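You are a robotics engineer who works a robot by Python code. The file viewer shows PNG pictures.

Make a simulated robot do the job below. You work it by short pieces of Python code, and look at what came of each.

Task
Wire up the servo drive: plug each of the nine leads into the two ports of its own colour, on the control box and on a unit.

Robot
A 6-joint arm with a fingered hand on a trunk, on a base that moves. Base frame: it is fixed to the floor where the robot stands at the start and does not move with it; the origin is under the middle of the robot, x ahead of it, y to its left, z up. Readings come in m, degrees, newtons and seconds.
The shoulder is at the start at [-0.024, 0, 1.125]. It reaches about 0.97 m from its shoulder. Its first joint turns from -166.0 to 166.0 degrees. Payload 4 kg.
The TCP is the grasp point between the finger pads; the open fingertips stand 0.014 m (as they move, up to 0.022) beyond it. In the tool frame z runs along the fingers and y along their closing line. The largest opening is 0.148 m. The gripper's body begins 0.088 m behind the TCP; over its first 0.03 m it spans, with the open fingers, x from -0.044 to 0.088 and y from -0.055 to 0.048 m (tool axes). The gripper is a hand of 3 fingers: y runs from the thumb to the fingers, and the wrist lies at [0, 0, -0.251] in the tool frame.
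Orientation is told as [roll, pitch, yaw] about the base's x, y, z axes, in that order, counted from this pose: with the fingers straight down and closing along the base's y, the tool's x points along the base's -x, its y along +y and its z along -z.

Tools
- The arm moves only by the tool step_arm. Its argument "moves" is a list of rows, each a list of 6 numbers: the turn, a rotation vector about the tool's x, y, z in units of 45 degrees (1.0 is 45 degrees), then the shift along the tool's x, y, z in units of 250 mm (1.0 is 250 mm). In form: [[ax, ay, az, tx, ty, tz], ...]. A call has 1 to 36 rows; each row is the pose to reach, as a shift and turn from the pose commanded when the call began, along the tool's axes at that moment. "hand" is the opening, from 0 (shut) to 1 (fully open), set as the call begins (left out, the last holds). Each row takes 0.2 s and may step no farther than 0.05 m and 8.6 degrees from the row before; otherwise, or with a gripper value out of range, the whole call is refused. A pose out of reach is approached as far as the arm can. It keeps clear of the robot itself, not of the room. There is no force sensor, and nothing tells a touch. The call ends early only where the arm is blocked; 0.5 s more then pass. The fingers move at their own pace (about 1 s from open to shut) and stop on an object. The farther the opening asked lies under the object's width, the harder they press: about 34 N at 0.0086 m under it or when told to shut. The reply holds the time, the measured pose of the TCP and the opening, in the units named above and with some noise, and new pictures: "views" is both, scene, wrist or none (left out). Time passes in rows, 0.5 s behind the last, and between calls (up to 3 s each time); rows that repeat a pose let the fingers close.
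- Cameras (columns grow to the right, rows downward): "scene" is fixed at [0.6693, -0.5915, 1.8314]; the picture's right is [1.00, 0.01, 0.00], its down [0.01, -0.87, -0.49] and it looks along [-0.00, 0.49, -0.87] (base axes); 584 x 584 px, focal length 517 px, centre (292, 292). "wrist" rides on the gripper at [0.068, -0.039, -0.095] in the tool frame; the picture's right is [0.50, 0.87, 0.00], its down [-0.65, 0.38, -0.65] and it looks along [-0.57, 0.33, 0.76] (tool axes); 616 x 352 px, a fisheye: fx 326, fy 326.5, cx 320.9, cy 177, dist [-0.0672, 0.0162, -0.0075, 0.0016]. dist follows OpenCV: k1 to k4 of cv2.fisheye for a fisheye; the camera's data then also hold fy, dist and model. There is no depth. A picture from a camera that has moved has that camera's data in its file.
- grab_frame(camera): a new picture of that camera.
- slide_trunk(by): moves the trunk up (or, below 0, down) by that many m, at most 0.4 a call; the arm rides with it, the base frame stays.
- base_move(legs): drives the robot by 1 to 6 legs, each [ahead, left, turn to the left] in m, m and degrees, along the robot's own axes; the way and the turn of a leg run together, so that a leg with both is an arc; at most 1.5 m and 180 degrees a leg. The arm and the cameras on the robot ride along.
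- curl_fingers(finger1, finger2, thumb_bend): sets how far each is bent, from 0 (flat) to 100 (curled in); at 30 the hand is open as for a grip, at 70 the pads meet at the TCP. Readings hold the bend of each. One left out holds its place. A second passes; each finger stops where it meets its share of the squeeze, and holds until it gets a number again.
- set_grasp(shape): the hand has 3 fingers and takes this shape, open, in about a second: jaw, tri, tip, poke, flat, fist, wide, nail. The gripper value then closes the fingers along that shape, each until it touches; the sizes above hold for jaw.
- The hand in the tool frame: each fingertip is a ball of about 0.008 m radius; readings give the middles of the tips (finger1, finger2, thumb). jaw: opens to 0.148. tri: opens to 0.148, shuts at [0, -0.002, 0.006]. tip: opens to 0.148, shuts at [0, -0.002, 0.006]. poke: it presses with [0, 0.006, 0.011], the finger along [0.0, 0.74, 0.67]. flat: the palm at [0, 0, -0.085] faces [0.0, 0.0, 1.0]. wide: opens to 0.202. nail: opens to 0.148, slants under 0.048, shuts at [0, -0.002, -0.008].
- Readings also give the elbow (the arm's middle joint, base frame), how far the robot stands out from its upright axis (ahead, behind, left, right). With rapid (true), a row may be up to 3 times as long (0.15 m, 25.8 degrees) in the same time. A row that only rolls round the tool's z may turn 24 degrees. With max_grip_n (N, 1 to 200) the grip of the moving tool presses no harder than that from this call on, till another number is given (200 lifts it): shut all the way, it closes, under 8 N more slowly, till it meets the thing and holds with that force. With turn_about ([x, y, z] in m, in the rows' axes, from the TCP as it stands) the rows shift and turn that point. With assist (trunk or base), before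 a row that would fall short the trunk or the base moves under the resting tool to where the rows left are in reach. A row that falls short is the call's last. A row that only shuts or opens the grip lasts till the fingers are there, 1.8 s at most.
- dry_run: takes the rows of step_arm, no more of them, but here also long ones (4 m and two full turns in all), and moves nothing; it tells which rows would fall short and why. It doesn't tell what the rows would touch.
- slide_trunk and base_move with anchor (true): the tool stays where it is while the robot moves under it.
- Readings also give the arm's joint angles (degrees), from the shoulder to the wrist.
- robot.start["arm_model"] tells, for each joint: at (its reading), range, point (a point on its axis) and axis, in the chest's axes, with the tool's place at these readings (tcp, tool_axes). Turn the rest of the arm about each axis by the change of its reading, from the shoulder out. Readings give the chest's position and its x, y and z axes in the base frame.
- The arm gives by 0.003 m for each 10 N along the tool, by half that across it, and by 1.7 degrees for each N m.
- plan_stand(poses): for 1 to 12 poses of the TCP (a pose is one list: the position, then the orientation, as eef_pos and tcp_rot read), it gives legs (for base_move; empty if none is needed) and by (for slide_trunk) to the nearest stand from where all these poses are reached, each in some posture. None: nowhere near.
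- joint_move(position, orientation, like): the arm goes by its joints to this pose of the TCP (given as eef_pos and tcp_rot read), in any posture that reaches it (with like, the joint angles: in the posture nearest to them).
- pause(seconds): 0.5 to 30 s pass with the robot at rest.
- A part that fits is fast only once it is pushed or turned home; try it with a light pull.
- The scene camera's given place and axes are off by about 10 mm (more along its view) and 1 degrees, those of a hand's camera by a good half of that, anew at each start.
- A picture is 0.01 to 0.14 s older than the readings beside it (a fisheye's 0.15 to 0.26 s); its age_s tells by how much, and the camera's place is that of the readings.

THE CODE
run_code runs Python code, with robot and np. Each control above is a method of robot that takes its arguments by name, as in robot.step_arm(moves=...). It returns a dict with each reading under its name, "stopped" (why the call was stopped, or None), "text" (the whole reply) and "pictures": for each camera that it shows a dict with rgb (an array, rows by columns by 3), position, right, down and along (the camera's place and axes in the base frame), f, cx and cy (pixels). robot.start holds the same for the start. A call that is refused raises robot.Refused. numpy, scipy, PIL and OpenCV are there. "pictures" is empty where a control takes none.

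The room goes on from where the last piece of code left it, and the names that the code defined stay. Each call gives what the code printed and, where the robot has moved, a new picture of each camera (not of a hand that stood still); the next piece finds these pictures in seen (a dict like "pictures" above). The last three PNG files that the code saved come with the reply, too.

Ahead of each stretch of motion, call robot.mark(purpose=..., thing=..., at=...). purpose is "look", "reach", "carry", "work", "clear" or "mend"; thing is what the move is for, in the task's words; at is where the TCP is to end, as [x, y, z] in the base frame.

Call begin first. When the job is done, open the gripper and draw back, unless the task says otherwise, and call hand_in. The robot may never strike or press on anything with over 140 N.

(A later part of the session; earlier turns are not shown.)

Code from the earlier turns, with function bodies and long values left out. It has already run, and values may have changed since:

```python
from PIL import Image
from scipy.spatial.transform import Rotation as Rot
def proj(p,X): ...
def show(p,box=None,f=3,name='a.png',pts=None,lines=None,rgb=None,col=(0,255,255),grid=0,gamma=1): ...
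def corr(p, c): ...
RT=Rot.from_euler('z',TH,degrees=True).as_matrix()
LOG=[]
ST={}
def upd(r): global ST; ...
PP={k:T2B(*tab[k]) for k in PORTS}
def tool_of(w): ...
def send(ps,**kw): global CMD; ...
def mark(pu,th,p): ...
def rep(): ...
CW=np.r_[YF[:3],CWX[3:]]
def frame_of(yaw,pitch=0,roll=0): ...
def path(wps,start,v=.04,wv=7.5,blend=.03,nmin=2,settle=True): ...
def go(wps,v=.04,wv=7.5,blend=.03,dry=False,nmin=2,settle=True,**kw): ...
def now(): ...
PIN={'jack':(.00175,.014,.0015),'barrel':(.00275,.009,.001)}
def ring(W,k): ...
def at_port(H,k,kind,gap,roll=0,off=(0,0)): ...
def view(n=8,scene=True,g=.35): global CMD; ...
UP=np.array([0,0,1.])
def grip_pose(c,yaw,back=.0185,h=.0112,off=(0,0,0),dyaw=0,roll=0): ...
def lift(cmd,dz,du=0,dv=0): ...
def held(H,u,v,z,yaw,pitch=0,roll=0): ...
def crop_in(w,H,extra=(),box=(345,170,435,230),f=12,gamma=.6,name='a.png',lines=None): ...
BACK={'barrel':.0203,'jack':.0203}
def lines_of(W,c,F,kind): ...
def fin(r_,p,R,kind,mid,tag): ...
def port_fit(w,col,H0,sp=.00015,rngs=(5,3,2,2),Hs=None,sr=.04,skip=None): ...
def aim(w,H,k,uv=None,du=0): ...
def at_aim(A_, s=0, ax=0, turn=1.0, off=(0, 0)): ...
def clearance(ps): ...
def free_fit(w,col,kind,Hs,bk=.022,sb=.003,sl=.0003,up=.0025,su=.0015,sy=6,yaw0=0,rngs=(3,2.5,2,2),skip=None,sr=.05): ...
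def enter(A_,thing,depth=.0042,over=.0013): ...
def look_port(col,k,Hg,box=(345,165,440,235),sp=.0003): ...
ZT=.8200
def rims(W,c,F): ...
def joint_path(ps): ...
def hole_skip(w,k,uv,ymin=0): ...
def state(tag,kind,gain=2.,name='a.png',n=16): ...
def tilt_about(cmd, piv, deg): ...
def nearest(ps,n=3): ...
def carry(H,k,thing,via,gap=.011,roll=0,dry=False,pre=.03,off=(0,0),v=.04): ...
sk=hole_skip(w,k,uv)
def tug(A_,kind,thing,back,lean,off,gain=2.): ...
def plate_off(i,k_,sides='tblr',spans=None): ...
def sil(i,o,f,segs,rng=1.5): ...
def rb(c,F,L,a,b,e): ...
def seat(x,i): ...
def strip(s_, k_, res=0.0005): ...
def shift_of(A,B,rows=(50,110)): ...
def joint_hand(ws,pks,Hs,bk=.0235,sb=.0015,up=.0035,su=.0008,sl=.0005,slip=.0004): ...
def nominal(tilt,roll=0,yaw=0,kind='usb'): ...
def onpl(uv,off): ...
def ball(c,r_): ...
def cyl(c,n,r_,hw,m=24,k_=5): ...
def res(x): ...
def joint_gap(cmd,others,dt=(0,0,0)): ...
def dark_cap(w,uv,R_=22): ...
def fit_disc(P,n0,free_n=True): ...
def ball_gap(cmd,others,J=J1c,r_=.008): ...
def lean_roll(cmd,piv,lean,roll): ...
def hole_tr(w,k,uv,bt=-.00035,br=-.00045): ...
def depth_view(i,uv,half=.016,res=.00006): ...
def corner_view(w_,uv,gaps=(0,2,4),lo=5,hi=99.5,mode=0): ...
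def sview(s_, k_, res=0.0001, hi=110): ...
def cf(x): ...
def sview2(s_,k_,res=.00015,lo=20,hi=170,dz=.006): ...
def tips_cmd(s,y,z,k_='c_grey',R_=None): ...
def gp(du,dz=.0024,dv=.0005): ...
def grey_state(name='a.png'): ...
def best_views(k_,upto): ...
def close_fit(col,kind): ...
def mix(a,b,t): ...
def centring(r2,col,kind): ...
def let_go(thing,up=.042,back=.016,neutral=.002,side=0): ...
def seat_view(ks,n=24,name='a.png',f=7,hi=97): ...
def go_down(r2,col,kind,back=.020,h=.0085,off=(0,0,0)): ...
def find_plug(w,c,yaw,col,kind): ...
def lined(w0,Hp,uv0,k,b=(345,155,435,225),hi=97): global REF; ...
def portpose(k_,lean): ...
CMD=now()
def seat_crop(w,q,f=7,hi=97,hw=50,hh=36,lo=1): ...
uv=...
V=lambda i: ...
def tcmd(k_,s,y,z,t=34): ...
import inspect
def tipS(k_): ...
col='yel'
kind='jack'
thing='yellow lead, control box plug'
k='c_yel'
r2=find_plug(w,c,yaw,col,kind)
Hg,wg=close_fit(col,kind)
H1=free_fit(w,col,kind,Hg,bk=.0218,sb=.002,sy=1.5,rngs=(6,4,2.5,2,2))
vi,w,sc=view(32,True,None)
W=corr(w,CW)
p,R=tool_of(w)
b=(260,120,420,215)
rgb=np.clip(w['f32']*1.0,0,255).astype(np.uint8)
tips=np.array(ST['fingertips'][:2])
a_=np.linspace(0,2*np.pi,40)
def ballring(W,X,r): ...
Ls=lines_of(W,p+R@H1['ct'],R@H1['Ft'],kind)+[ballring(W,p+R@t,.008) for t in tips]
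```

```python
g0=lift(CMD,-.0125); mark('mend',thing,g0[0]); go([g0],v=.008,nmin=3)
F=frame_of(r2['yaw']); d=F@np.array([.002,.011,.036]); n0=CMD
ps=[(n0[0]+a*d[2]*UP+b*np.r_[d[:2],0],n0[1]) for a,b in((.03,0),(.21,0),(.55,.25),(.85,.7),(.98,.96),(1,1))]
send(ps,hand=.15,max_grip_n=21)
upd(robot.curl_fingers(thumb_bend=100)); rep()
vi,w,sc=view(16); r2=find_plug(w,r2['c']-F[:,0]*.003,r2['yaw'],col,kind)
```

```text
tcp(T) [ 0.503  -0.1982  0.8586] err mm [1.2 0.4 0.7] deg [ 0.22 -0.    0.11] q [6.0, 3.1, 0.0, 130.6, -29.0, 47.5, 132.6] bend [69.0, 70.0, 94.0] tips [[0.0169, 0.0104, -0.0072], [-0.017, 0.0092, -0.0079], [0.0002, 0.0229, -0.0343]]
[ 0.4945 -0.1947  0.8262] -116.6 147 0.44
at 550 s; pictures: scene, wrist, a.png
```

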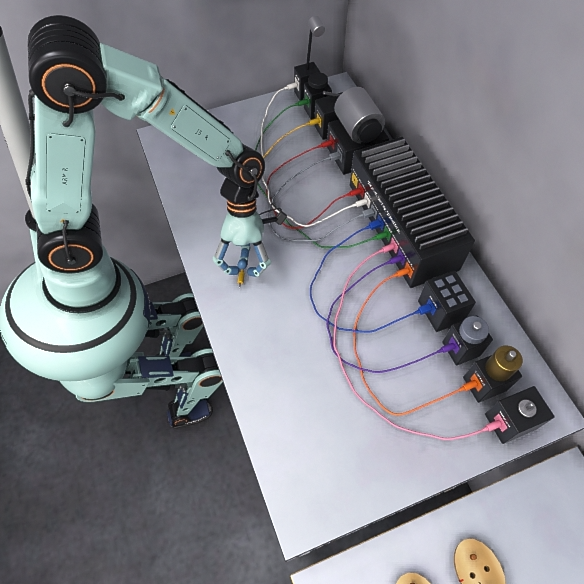

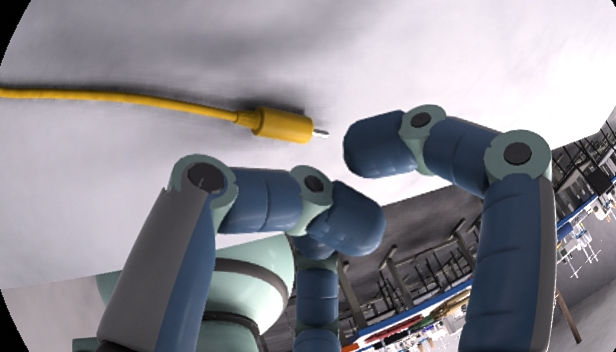

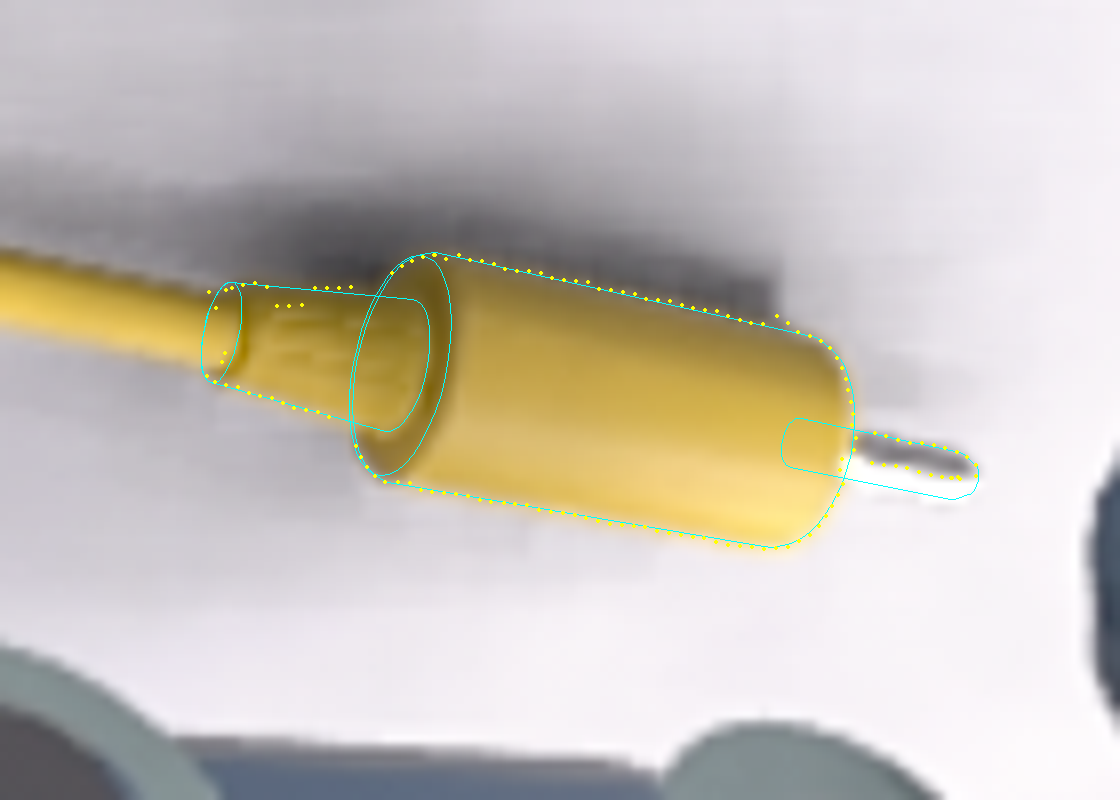

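```python
for i in range(1,len(LOG)):
    a,b=LOG[i-1],LOG[i]
    if a.get('shape')=='fingers' and b.get('shape')=='fingers' and a['bend'][0]<=71 and b['bend'][0]>=72 and b['eef_pos'][2]<.83:
        print(b['clock'],'z %.4f %.4f'%(a['eef_pos'][2],b['eef_pos'][2]),'uv',(np.array(b['eef_pos'])@RT)[:2].round(2),'rot',a['tcp_rot'][:2],'pre',a['fingertips'][:2],'->',b['bend'][:2],b['fingertips'][:2])
```

```text
69.7 z 0.8234 0.8235 uv [0.75 0.26] rot [13.0, 0.1] pre [[0.0167, 0.0093, -0.0069], [-0.0156, 0.0091, -0.008]] -> [77.0, 76.0] [[0.0081, 0.0, -0.0139], [-0.0093, 0.0003, -0.0128]]
94.2 z 0.8224 0.8224 uv [0.69 0.21] rot [23.8, 0.0] pre [[0.0169, 0.0101, -0.0076], [-0.017, 0.0099, -0.0082]] -> [77.0, 77.0] [[0.0081, 0.0014, -0.015], [-0.0085, 0.0018, -0.0146]]
114.8 z 0.8216 0.8217 uv [ 0.7 -0.3] rot [24.0, 0.0] pre [[0.0167, 0.0095, -0.0074], [-0.0175, 0.0096, -0.0083]] -> [75.0, 75.0] [[0.0105, 0.0017, -0.0119], [-0.0112, 0.0026, -0.0118]]
120.7 z 0.8189 0.8189 uv [ 0.7 -0.3] rot [24.0, 0.0] pre [[0.0161, 0.0091, -0.0075], [-0.017, 0.0085, -0.0072]] -> [77.0, 77.0] [[0.0079, -0.0002, -0.0157], [-0.007, -0.0003, -0.015]]
140.5 z 0.8197 0.8197 uv [ 0.72 -0.38] rot [24.2, -0.2] pre [[0.0176, 0.01, -0.0083], [-0.0166, 0.0088, -0.009]] -> [77.0, 77.0] [[0.0078, 0.001, -0.0149], [-0.0083, 0.0003, -0.0153]]
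159.4 z 0.8204 0.8204 uv [ 0.62 -0.55] rot [23.9, -0.1] pre [[0.017, 0.0106, -0.0081], [-0.0178, 0.0097, -0.008]] -> [77.0, 77.0] [[0.008, 0.0008, -0.0146], [-0.0078, -0.0004, -0.0157]]
181.4 z 0.8204 0.8189 uv [0.62 0.11] rot [24.0, 0.1] pre [[0.0162, 0.0084, -0.0092], [-0.0182, 0.009, -0.0078]] -> [77.0, 77.0] [[0.0087, -0.0004, -0.014], [-0.0079, 0.0005, -0.0139]]
210.3 z 0.8199 0.8195 uv [ 0.74 -0.44] rot [24.0, 2.6] pre [[0.0168, 0.0096, -0.0076], [-0.017, 0.0103, -0.0085]] -> [77.0, 77.0] [[0.0085, 0.0008, -0.0142], [-0.0087, -0.0009, -0.0141]]
232.8 z 0.8190 0.8188 uv [ 0.74 -0.35] rot [24.0, 0.1] pre [[0.0161, 0.0097, -0.0078], [-0.0167, 0.0098, -0.0072]] -> [75.0, 77.0] [[0.0102, 0.002, -0.013], [-0.006, 0.0005, -0.0121]]
251.2 z 0.8248 0.8199 uv [ 0.66 -0.58] rot [24.3, 2.9] pre [[0.0165, 0.0096, -0.0084], [-0.0127, 0.0097, -0.0113]] -> [76.0, 76.0] [[0.0091, 0.0011, -0.0137], [-0.0069, 0.0002, -0.0119]]
277.3 z 0.8196 0.8195 uv [ 0.64 -0.22] rot [23.8, -4.0] pre [[0.0161, 0.0092, -0.0071], [-0.0169, 0.0091, -0.0075]] -> [76.0, 76.0] [[0.0086, 0.0014, -0.0124], [-0.008, -0.0004, -0.0138]]
296.9 z 0.8199 0.8200 uv [ 0.59 -0.37] rot [24.0, 0.1] pre [[0.0161, 0.01, -0.008], [-0.016, 0.0094, -0.008]] -> [77.0, 77.0] [[0.0085, 0.0012, -0.0136], [-0.0081, -0.0006, -0.0155]]
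316.7 z 0.8208 0.8208 uv [ 0.59 -0.13] rot [24.2, -0.1] pre [[0.0167, 0.0099, -0.008], [-0.0166, 0.0095, -0.0071]] -> [77.0, 77.0] [[0.0093, 0.0007, -0.0136], [-0.0087, -0.0002, -0.0148]]
336.7 z 0.8187 0.8197 uv [ 0.56 -0.04] rot [24.1, 1.8] pre [[0.0168, 0.01, -0.0079], [-0.0171, 0.0107, -0.0087]] -> [77.0, 74.0] [[0.0072, -0.0007, -0.0146], [-0.0083, 0.0043, -0.0088]]
344.1 z 0.8189 0.8189 uv [ 0.56 -0.06] rot [24.2, -0.2] pre [[0.0159, 0.0097, -0.009], [-0.0171, 0.0097, -0.0086]] -> [77.0, 77.0] [[0.0081, 0.0006, -0.0156], [-0.0079, -0.0005, -0.0165]]
364.7 z 0.8191 0.8192 uv [ 0.57 -0.37] rot [29.2, -1.5] pre [[0.0171, 0.0097, -0.0072], [-0.0169, 0.0094, -0.0072]] -> [77.0, 77.0] [[0.0081, 0.0013, -0.0145], [-0.0075, -0.0005, -0.0167]]
424.9 z 0.8187 0.8189 uv [ 0.46 -0.46] rot [23.8, -0.2] pre [[0.0161, 0.0098, -0.0079], [-0.0168, 0.0105, -0.0075]] -> [77.0, 75.0] [[0.0079, -0.0009, -0.0157], [-0.0076, 0.0019, -0.011]]
431.4 z 0.8206 0.8207 uv [ 0.47 -0.43] rot [24.1, 0.1] pre [[0.0153, 0.0089, -0.0075], [-0.0174, 0.01, -0.0088]] -> [75.0, 76.0] [[0.0075, 0.0021, -0.0104], [-0.0088, -0.0021, -0.0131]]
442.0 z 0.8182 0.8184 uv [ 0.53 -0.55] rot [23.6, 0.0] pre [[0.0165, 0.0105, -0.0075], [-0.0162, 0.0104, -0.0086]] -> [75.0, 77.0] [[0.0097, 0.0011, -0.0134], [-0.0055, 0.0014, -0.0124]]
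463.7 z 0.8182 0.8202 uv [ 0.5  -0.18] rot [30.8, 0.0] pre [[0.0165, 0.0105, -0.0083], [-0.0169, 0.01, -0.0084]] -> [77.0, 74.0] [[0.0082, 0.0001, -0.0148], [-0.0085, 0.0062, -0.0088]]
475.4 z 0.8192 0.8190 uv [ 0.53 -0.24] rot [26.3, 0.2] pre [[0.0169, 0.0094, -0.0084], [-0.0167, 0.0098, -0.0077]] -> [76.0, 76.0] [[0.0089, -0.001, -0.0121], [-0.0065, 0.0008, -0.011]]
500.1 z 0.8179 0.8192 uv [ 0.41 -0.17] rot [24.0, -0.2] pre [[0.0159, 0.0088, -0.0081], [-0.0163, 0.0104, -0.0083]] -> [74.0, 76.0] [[0.0075, 0.0044, -0.008], [-0.0077, 0.0001, -0.0128]]
511.2 z 0.8189 0.8189 uv [ 0.47 -0.08] rot [24.0, 0.3] pre [[0.0169, 0.0092, -0.0078], [-0.0161, 0.0099, -0.0076]] -> [76.0, 77.0] [[0.0092, 0.0019, -0.0147], [-0.0077, 0.0021, -0.015]]
543.7 z 0.8211 0.8212 uv [ 0.49 -0.19] rot [23.7, -0.1] pre [[0.0162, 0.0088, -0.0081], [-0.0161, 0.0088, -0.0085]] -> [74.0, 75.0] [[0.0108, 0.0023, -0.0109], [-0.0105, 0.003, -0.0118]]
at 550 s; pictures: none, as the robot has not moved
```

```python
mark('mend',thing,grip_pose(r2['c'],r2['yaw'],back=.0188,h=.0084)[0])
w=go_down(r2,col,kind,back=.0188,h=.0084); print(ST['eef_pos'])
```

```text
tcp(T) [ 0.5042 -0.176   0.8191] err mm [ 0.2 -0.  -0.1] deg [-0.2   0.11 -0.  ] q [1.8, 8.7, 0.0, 131.9, -32.4, 43.4, 141.4] bend [69.0, 70.0, 100.0] tips [[0.0169, 0.0104, -0.0072], [-0.0164, 0.0101, -0.0091], [0.0002, 0.0282, -0.0402]]
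boot rel. contact point [-0.2 -0.1 -2.7]
[0.5331, 0.0276, 0.8197]
at 552 s; pictures: scene, wrist, a.png
```

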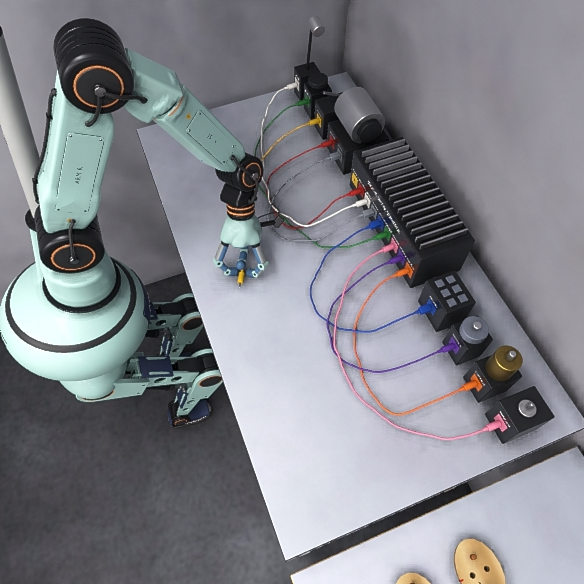

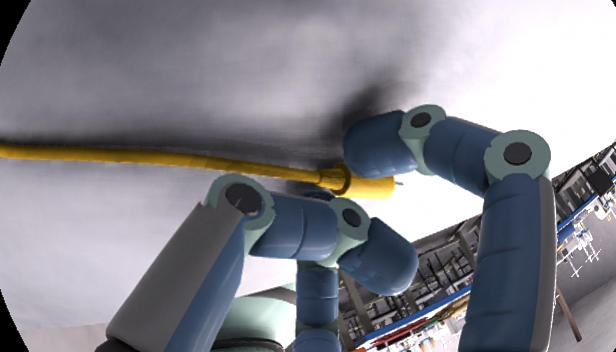

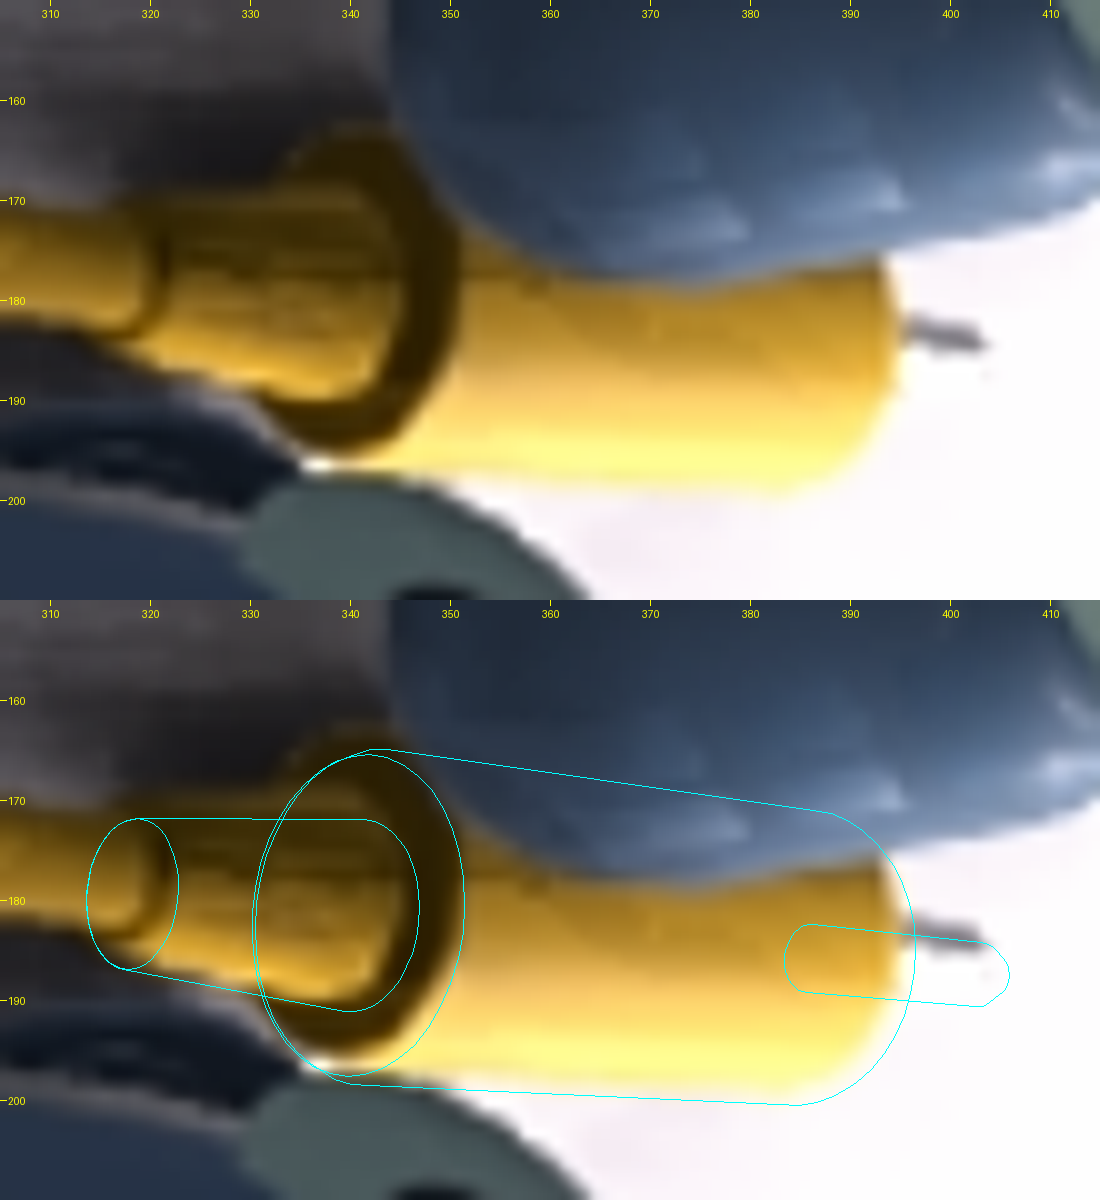

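```python
F=frame_of(r2['yaw']); g=(CMD[0]+F[:,1]*.0007,CMD[1]); send([g,g])
vi,w,sc=view(24,False); rep(); p,R=tool_of(w); W=corr(w,CW); print(ST['eef_pos'])
b=(305,150,415,210); rgb=np.clip(w['f32'],0,255).astype(np.uint8)
Image.fromarray(np.vstack([np.array(show(w,b,10,None,rgb=rgb,grid=10)),np.array(show(w,b,10,None,rgb=rgb,lines=lines_of(W,r2['c'],r2['F'],kind)+rims(W,r2['c'],r2['F']),grid=10))])).save('a.png')
```

```text
tcp(T) [ 0.5054 -0.1752  0.8189] err mm [ 0.5  0.7 -0.2] deg [-0.1   0.04 -0.02] q [1.7, 8.8, 0.0, 131.7, -32.2, 43.6, 141.4] bend [69.0, 70.0, 100.0] tips [[0.0169, 0.0104, -0.0072], [-0.0171, 0.0096, -0.0075], [-0.0001, 0.0275, -0.0393]]
[0.5342, 0.0287, 0.8187]
at 553 s; pictures: scene, wrist, a.png
```

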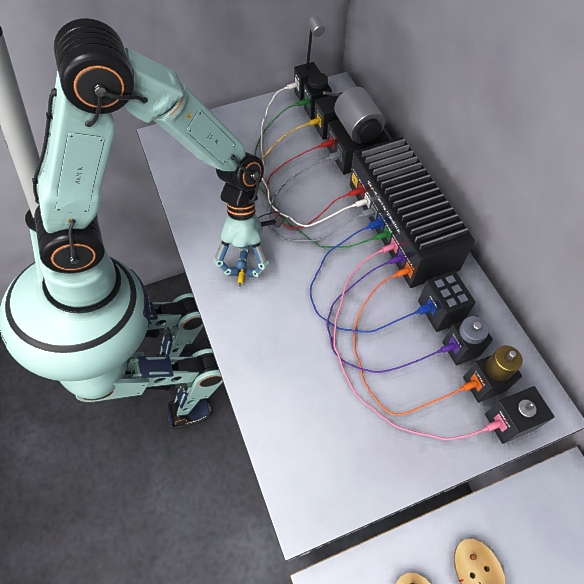

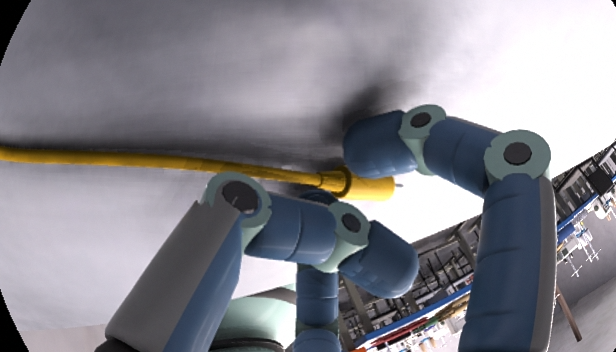

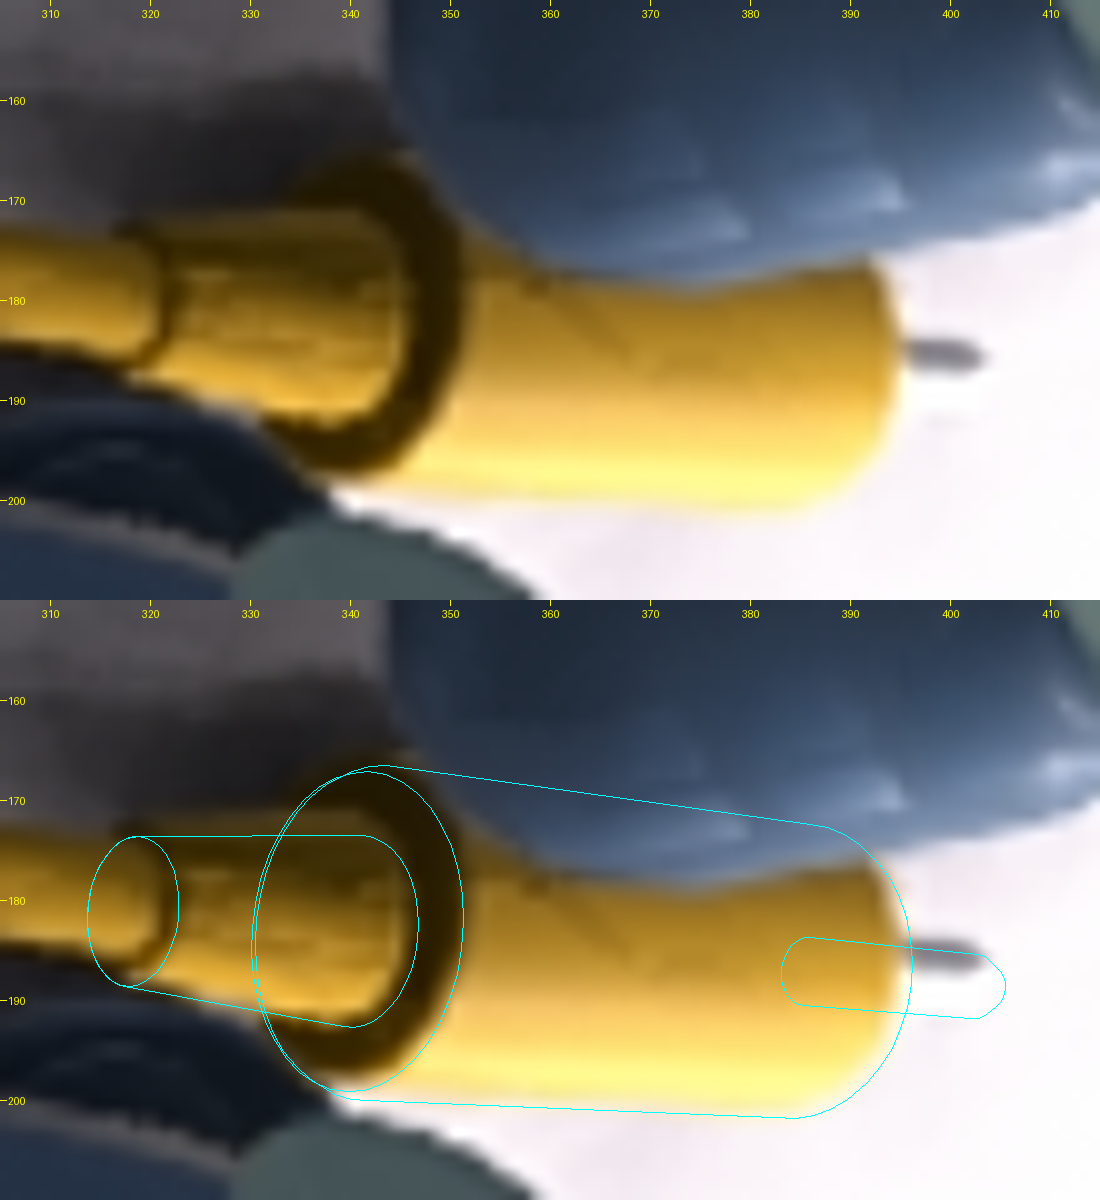

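```python
Hg,wg=close_fit(col,kind)
```

```text
tcp(T) [ 0.5054 -0.1752  0.8188] err mm [ 0.5  0.7 -0.3] deg [-0.1   0.04 -0.02] q [1.7, 8.8, 0.0, 131.7, -32.2, 43.5, 141.4] bend [76.0, 75.0, 100.0] tips [[0.0081, 0.002, -0.013], [-0.0087, 0.0026, -0.0126], [0.0, 0.0285, -0.0399]]
free tip [-1.1 45.7 10.2] px [403.7 192.8] c rel. tips [22.7 -0.  -2.7] yaw -1.0 tilt 24.8 roll -0.0 rms 0.37 n 34 world [ 0.4961 -0.1923  0.8285] [-117.6   -0.5    0. ]
at 554 s; pictures: scene, wrist, a.png
```

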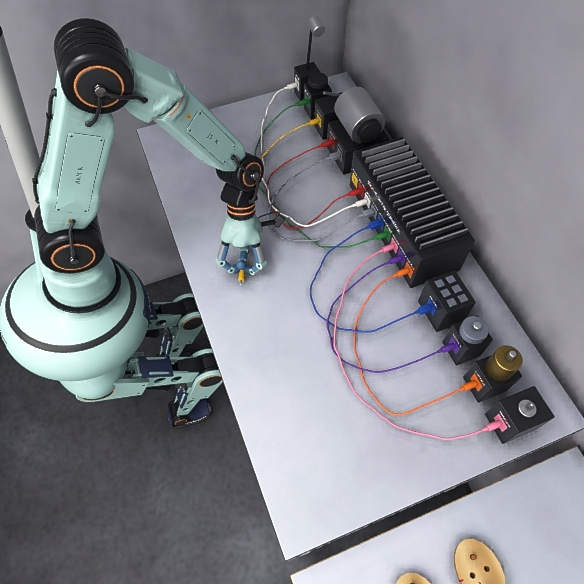

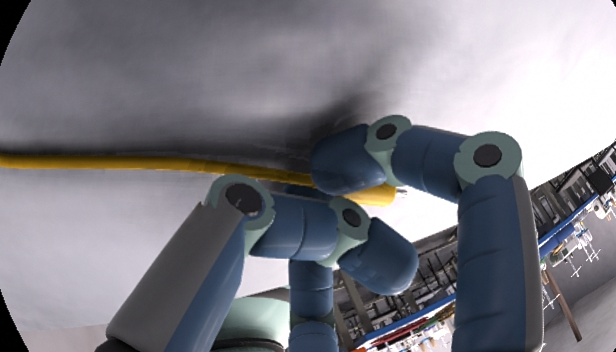

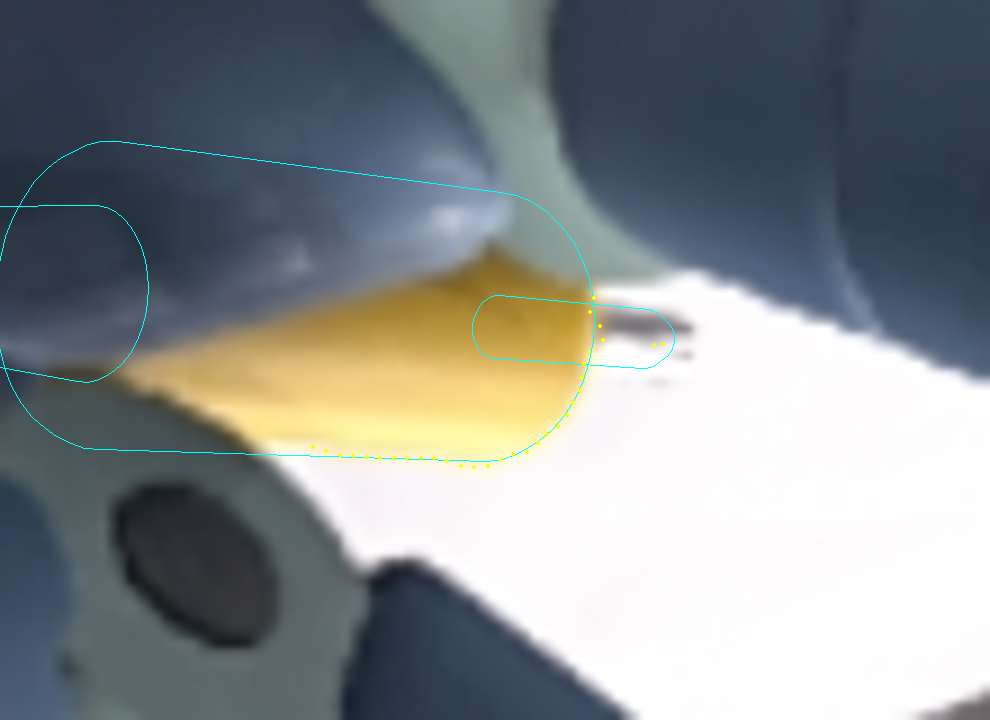

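```python
via=[(.503,-.186,.04,-112,0),(.58,-.135,.075,-70,.2),(.69,-.075,.068,-22,.7)]
roll=-6
wps=[held(Hg,q[0],q[1],ZT+q[2],q[3],0,roll*q[4]) for q in via]+[at_port(Hg,k,kind,.03,roll=roll,off=(0,.003)),at_port(Hg,k,kind,.012,roll=roll)]
ps=path(wps,CMD,.04,7.5,.025); clearance(ps); o=joint_path(ps+[at_port(Hg,k,kind,-.012,roll=roll)]); print(o[::3].round(0),o[-1].round(0))
```

```text
clear: box 0.038 table 0.013 wall 0.355 rows 20
min |j5| 21 max step [ 2.  4.  5.  6.  3. 14.] range [-11.  -0. 100. -45.  21.  18.] [  1.  22. 132. -20.  47. 139.] err 0.0
[[  1.   7. 132. -32.  45. 139.   0.]
 [ -5.   2. 131. -36.  47. 127.   0.]
 [ -9.  -0. 130. -40.  44. 112.   0.]
 [-11.   1. 128. -44.  37.  96.   0.]
 [-10.   4. 125. -44.  29.  73.   0.]
 [ -6.  13. 114. -31.  21.  38.   0.]
 [ -5.  19. 106. -22.  21.  21.   0.]] [ -5.  22. 100. -20.  24.  18.   0.]
at 554 s; pictures: none, as the robot has not moved
```

```python
carry(Hg,k,thing,via,gap=.012,pre=.030,roll=roll)
H,A0,w,sc=look_port(col,k,Hg)
```

```text
clear: box 0.038 table 0.013 wall 0.355 rows 20
tcp(T) [ 0.785  -0.0557  0.8527] err mm [ 1.6 -0.  -0.7] deg [ 0.06 -0.37 -0.35] q [-4.9, 18.9, 0.0, 105.6, -22.6, 21.0, 22.0] bend [76.0, 75.0, 100.0] tips [[0.0086, 0.003, -0.0119], [-0.0087, 0.0026, -0.0126], [-0.0002, 0.0282, -0.0406]]
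[]
cost 197.5 n 723 CW [ 0.0012  0.0014  0.0031 -0.0001  0.0031 -0.003 ] sd [0.0002 0.0006 0.0006 0.0006 0.0007 0.0006]
  TH 22.20 U0 0.8411 ZP 0.8633 ZA 0.8254 [0.0024 0.0008 0.0007 0.0008] stand [-0.0016 -0.0031  0.0017  0.0046 -0.0043  0.0089 -0.0009 -0.0006 -0.0024
 -0.0001 -0.0005 -0.0016] intr [-0.  0.  0.] HS 0.01461 pitch 0.03501
port tip [-1.7 46.2  8.4] px [404.7 196.9] c rel. tips [21.7 -0.3 -2.7] yaw -1.6 tilt 22.1 roll 0.0 rms 0.42 n 47 world [ 0.8031 -0.0552  0.8638] [-0.4  2.8 -6. ]
port tip [-1.7 46.2  8.4] px [404.7 196.9] c rel. tips [21.7 -0.3 -2.7] yaw -1.5 tilt 22.1 roll -0.0 rms 0.41 n 47 world [ 0.8031 -0.0552  0.8638] [-0.4  2.8 -5.9]
free tip [-0.  45.4  6.1] px [406.5 197.5] c rel. tips [19.9 -0.1 -3.3] yaw 0.2 tilt 19.3 roll 0.0 rms 0.32 n 49 world [ 0.8014 -0.0544  0.8641] [ 1.6  5.5 -5.9]
hole px [414.9 194.4] score 1.00 map off [ 0.  -1.6 -0.8] tip-hole [-11.71   1.16   2.62] ray [ 0.82 -0.46 -0.33]
score 0.7187611
at 558 s; pictures: scene, wrist, a.png
```

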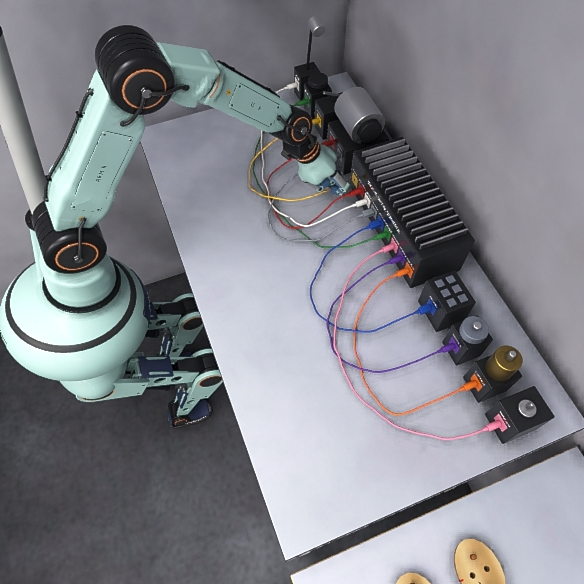

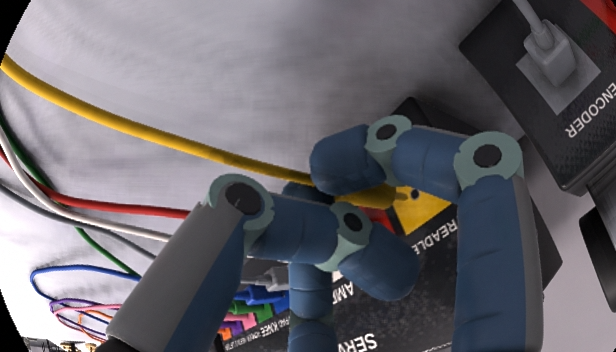

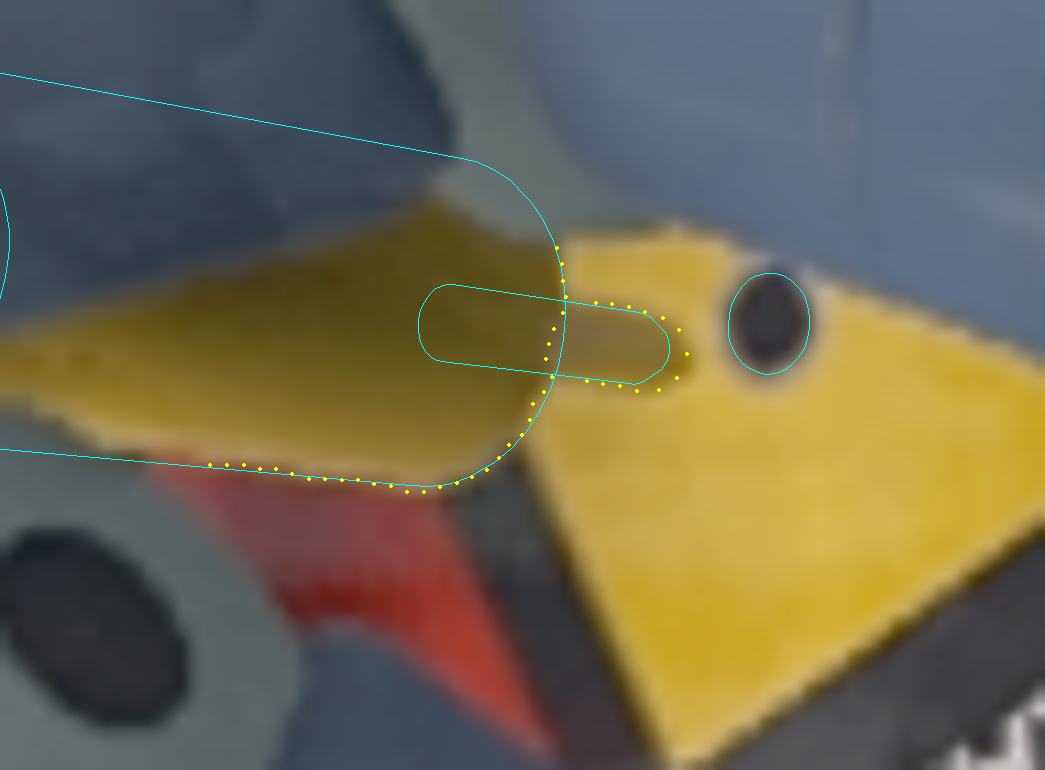

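```python
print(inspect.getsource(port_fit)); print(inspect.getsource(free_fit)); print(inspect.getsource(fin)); print(PIN,BACK)
uv=A0['uv']; sk=hole_skip(w,k,uv)
for bk,sb in((.0217,.0005),(.0215,.001),(.021,.0015)):
    Hf=free_fit(w,col,kind,H,bk=bk,sb=sb,skip=sk)
```

```text
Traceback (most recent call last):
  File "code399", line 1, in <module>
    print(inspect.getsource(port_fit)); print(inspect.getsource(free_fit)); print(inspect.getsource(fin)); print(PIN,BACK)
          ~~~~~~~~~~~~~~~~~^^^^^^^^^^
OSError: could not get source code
at 558 s; pictures: none, as the robot has not moved
```

```python
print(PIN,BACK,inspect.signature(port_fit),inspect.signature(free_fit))
uv=A0['uv']; sk=hole_skip(w,k,uv)
Hs_=[free_fit(w,col,kind,H,bk=bk,sb=sb,skip=sk) for bk,sb in((.0217,.0003),(.0215,.0006),(.0215,.001))]
Hf=Hs_[1]
crop_in(w,Hf,[ring(corr(w,CW),k)-proj(corr(w,CW),PP[k])+uv],lines=lines_of(Hf['W'],Hf['c'],Hf['F'],kind),box=(345,165,440,235),f=11)
```

```text
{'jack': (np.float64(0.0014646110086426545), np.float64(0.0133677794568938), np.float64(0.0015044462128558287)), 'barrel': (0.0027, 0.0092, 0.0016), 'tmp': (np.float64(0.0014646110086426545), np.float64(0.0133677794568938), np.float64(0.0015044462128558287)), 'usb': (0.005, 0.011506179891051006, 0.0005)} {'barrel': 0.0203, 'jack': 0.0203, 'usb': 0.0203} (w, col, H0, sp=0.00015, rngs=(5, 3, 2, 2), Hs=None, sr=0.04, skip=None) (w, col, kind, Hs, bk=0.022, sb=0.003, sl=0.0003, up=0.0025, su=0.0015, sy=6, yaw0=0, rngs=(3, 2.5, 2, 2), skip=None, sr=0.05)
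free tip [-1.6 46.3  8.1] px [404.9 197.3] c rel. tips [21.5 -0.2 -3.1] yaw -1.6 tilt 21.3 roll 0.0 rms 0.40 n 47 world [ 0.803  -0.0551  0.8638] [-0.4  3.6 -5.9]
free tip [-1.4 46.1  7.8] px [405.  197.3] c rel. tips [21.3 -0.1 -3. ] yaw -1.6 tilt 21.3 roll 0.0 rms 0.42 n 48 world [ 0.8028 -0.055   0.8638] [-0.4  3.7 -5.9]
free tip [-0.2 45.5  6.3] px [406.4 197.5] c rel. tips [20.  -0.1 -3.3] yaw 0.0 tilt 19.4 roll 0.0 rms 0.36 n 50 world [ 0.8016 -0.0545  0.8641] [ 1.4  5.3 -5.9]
at 558 s; pictures: a.png
```

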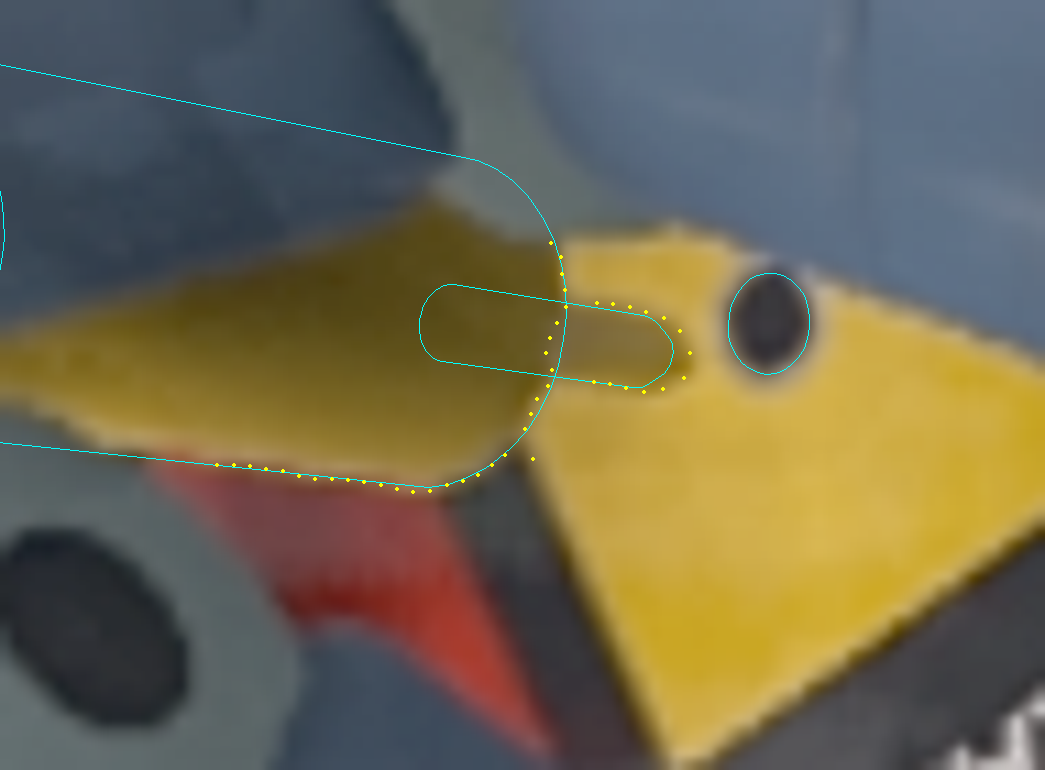

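```python
H=Hs_[2]; A0=aim(w,H,k,uv)
MID=np.array(ST['fingertips'][:2]).mean(0)
gp=tilt_about(at_aim(A0,0,PIN[kind][1]+.002),MID,6); print(ball_gap(gp,['c_red']),ball_gap(at_aim(A0,0,.006),['c_red'])); nearest([gp],2); joint_path([at_aim(A0,-.004),gp])
w0=w; go([at_aim(A0,-.004)],v=.005,wv=3,nmin=4); A1,w=lined(w0,H,A0['uv'],k)
```

```text
hole px [414.9 194.4] score 1.00 map off [ 0.  -1.6 -0.8] tip-hole [-13.32   2.79   4.03] ray [ 0.82 -0.46 -0.33]
{'c_red': 0.2} {'c_red': 3.2}
[([0.034, 0.02, -0.02, 0.009], 'gap 0.0094 h 0.048'), ([-0.034, 0.02, -0.02, 0.009], 'gap 0.0102 h 0.055')]
min |j5| 23 max step [0. 0. 1. 6. 7. 6.] range [ -5.  22.  98. -22.  23.  16.] [ -5.  22. 100. -16.  31.  22.] err 0.0
tcp(T) [ 0.792  -0.0555  0.8548] err mm [-0.8  0.   0.1] deg [ 0.23 -0.04  0.09] q [-4.8, 21.6, 0.0, 98.3, -15.5, 30.5, 15.5] bend [76.0, 75.0, 100.0] tips [[0.0086, 0.003, -0.0119], [-0.0087, 0.0026, -0.0126], [-0.0002, 0.0282, -0.0406]]
track 0.93 [-0.16  0.34] [408.2  198.63]
hole px [408.2 198.6] score 1.00 map off [ 0.  -1.8 -0.5] tip-hole [-4.15  2.02  1.17] ray [ 0.77 -0.49 -0.41]
at 560 s; pictures: scene, wrist, a.png
```

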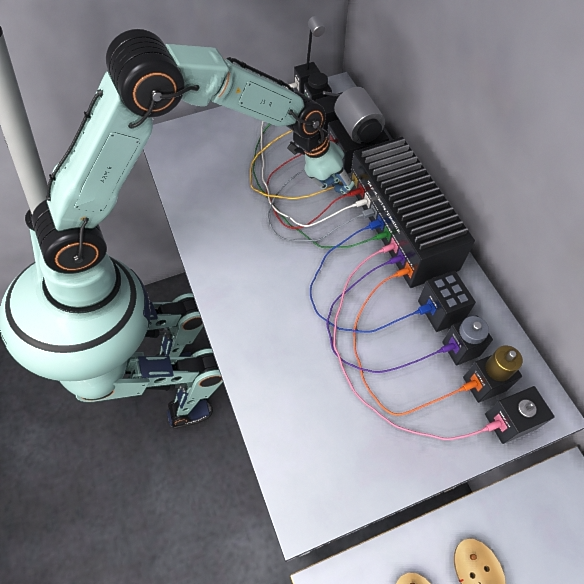

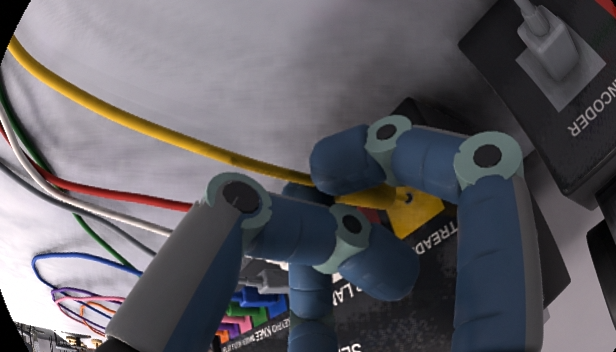

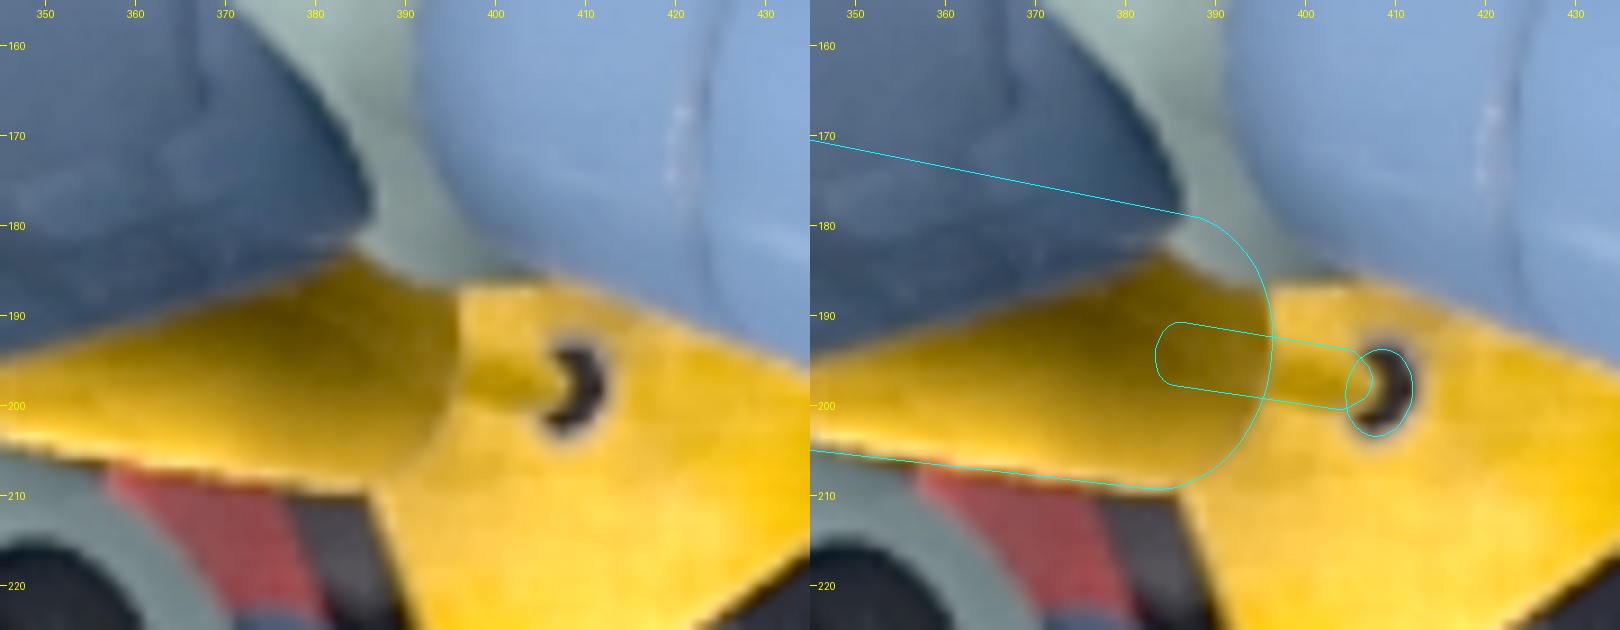

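```python
enter(A1,thing,depth=.0058)
w,sc,uv_=state('entered',kind,2.)
```

```text
tcp(T) [ 0.8011 -0.0588  0.8532] err mm [-1.9 -1.2 -0.2] deg [ 0.15 -0.08  0.12] q [-4.4, 22.9, 0.0, 96.3, -15.0, 31.1, 14.7] bend [76.0, 76.0, 100.0] tips [[0.0073, 0.0011, -0.0116], [-0.0096, -0.0002, -0.0125], [-0.0002, 0.0282, -0.0406]]
track 0.91 [-0.64  0.29] [400.72 196.9 ]
entered flush centre rel. tips [30.6  1.4 -1.6]
at 561 s; pictures: scene, wrist, a.png
```

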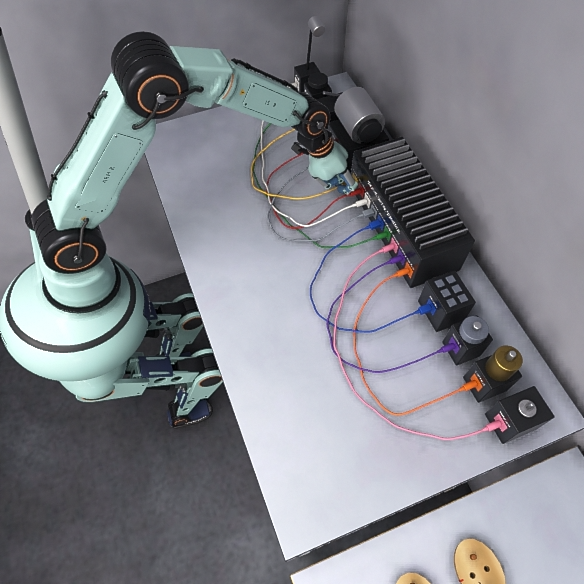

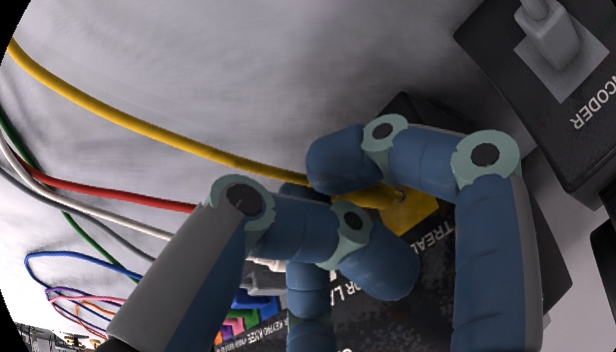

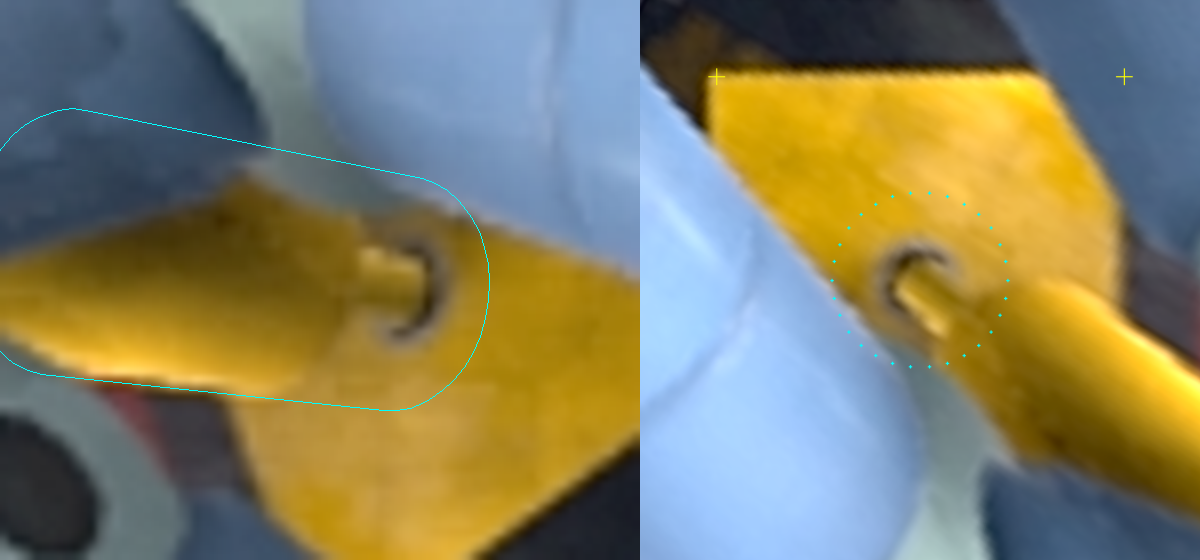

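```python
def roll_about(cmd,k_,deg):
    p,R=cmd; P=PP[k_]+np.array([0,-.0017,-.0006])@RT.T; Rr=Rot.from_rotvec(np.radians(deg)*RT[:,0]).as_matrix(); return P+Rr@(p-P),Rr@R
off=(.0011,.0003); MID=np.array([0,.0028,-.0122]); pin=PIN[kind][1]
g1=roll_about(tilt_about(at_aim(A1,0,pin+.0015,off=off),MID,1.8),k,-2); g2=roll_about(tilt_about(at_aim(A1,0,pin+.0100,off=off),MID,6),k,-2.5)
print(ball_gap(roll_about(tilt_about(at_aim(A1,0,pin+.002,off=off),MID,6),k,-2.5),['c_red']))
go([g1,g2],v=.003,nmin=5,blend=.003)
w,sc,uv_=state('pressed',kind,2.); nearest([now()],2)
```

```text
{'c_red': 2.3}
tcp(T) [ 0.8167 -0.0584  0.8543] err mm [-4.9 -1.6  0.2] deg [-0.05  0.28 -0.12] q [-5.8, 23.1, 0.0, 97.9, -27.0, 25.7, 26.5] bend [77.0, 77.0, 100.0] tips [[0.0077, -0.0027, -0.0133], [-0.0105, -0.0037, -0.0134], [-0.0002, 0.0282, -0.0393]]
track 0.73 [-1.18 -0.37] [371.27 186.46]
pressed flush centre rel. tips [20.   0.1 -2.6]
[([0.034, 0.02, -0.02, 0.009], 'gap 0.0053 h 0.047'), ([-0.034, 0.02, -0.02, 0.009], 'gap 0.0062 h 0.057')]
at 564 s; pictures: scene, wrist, a.png
```

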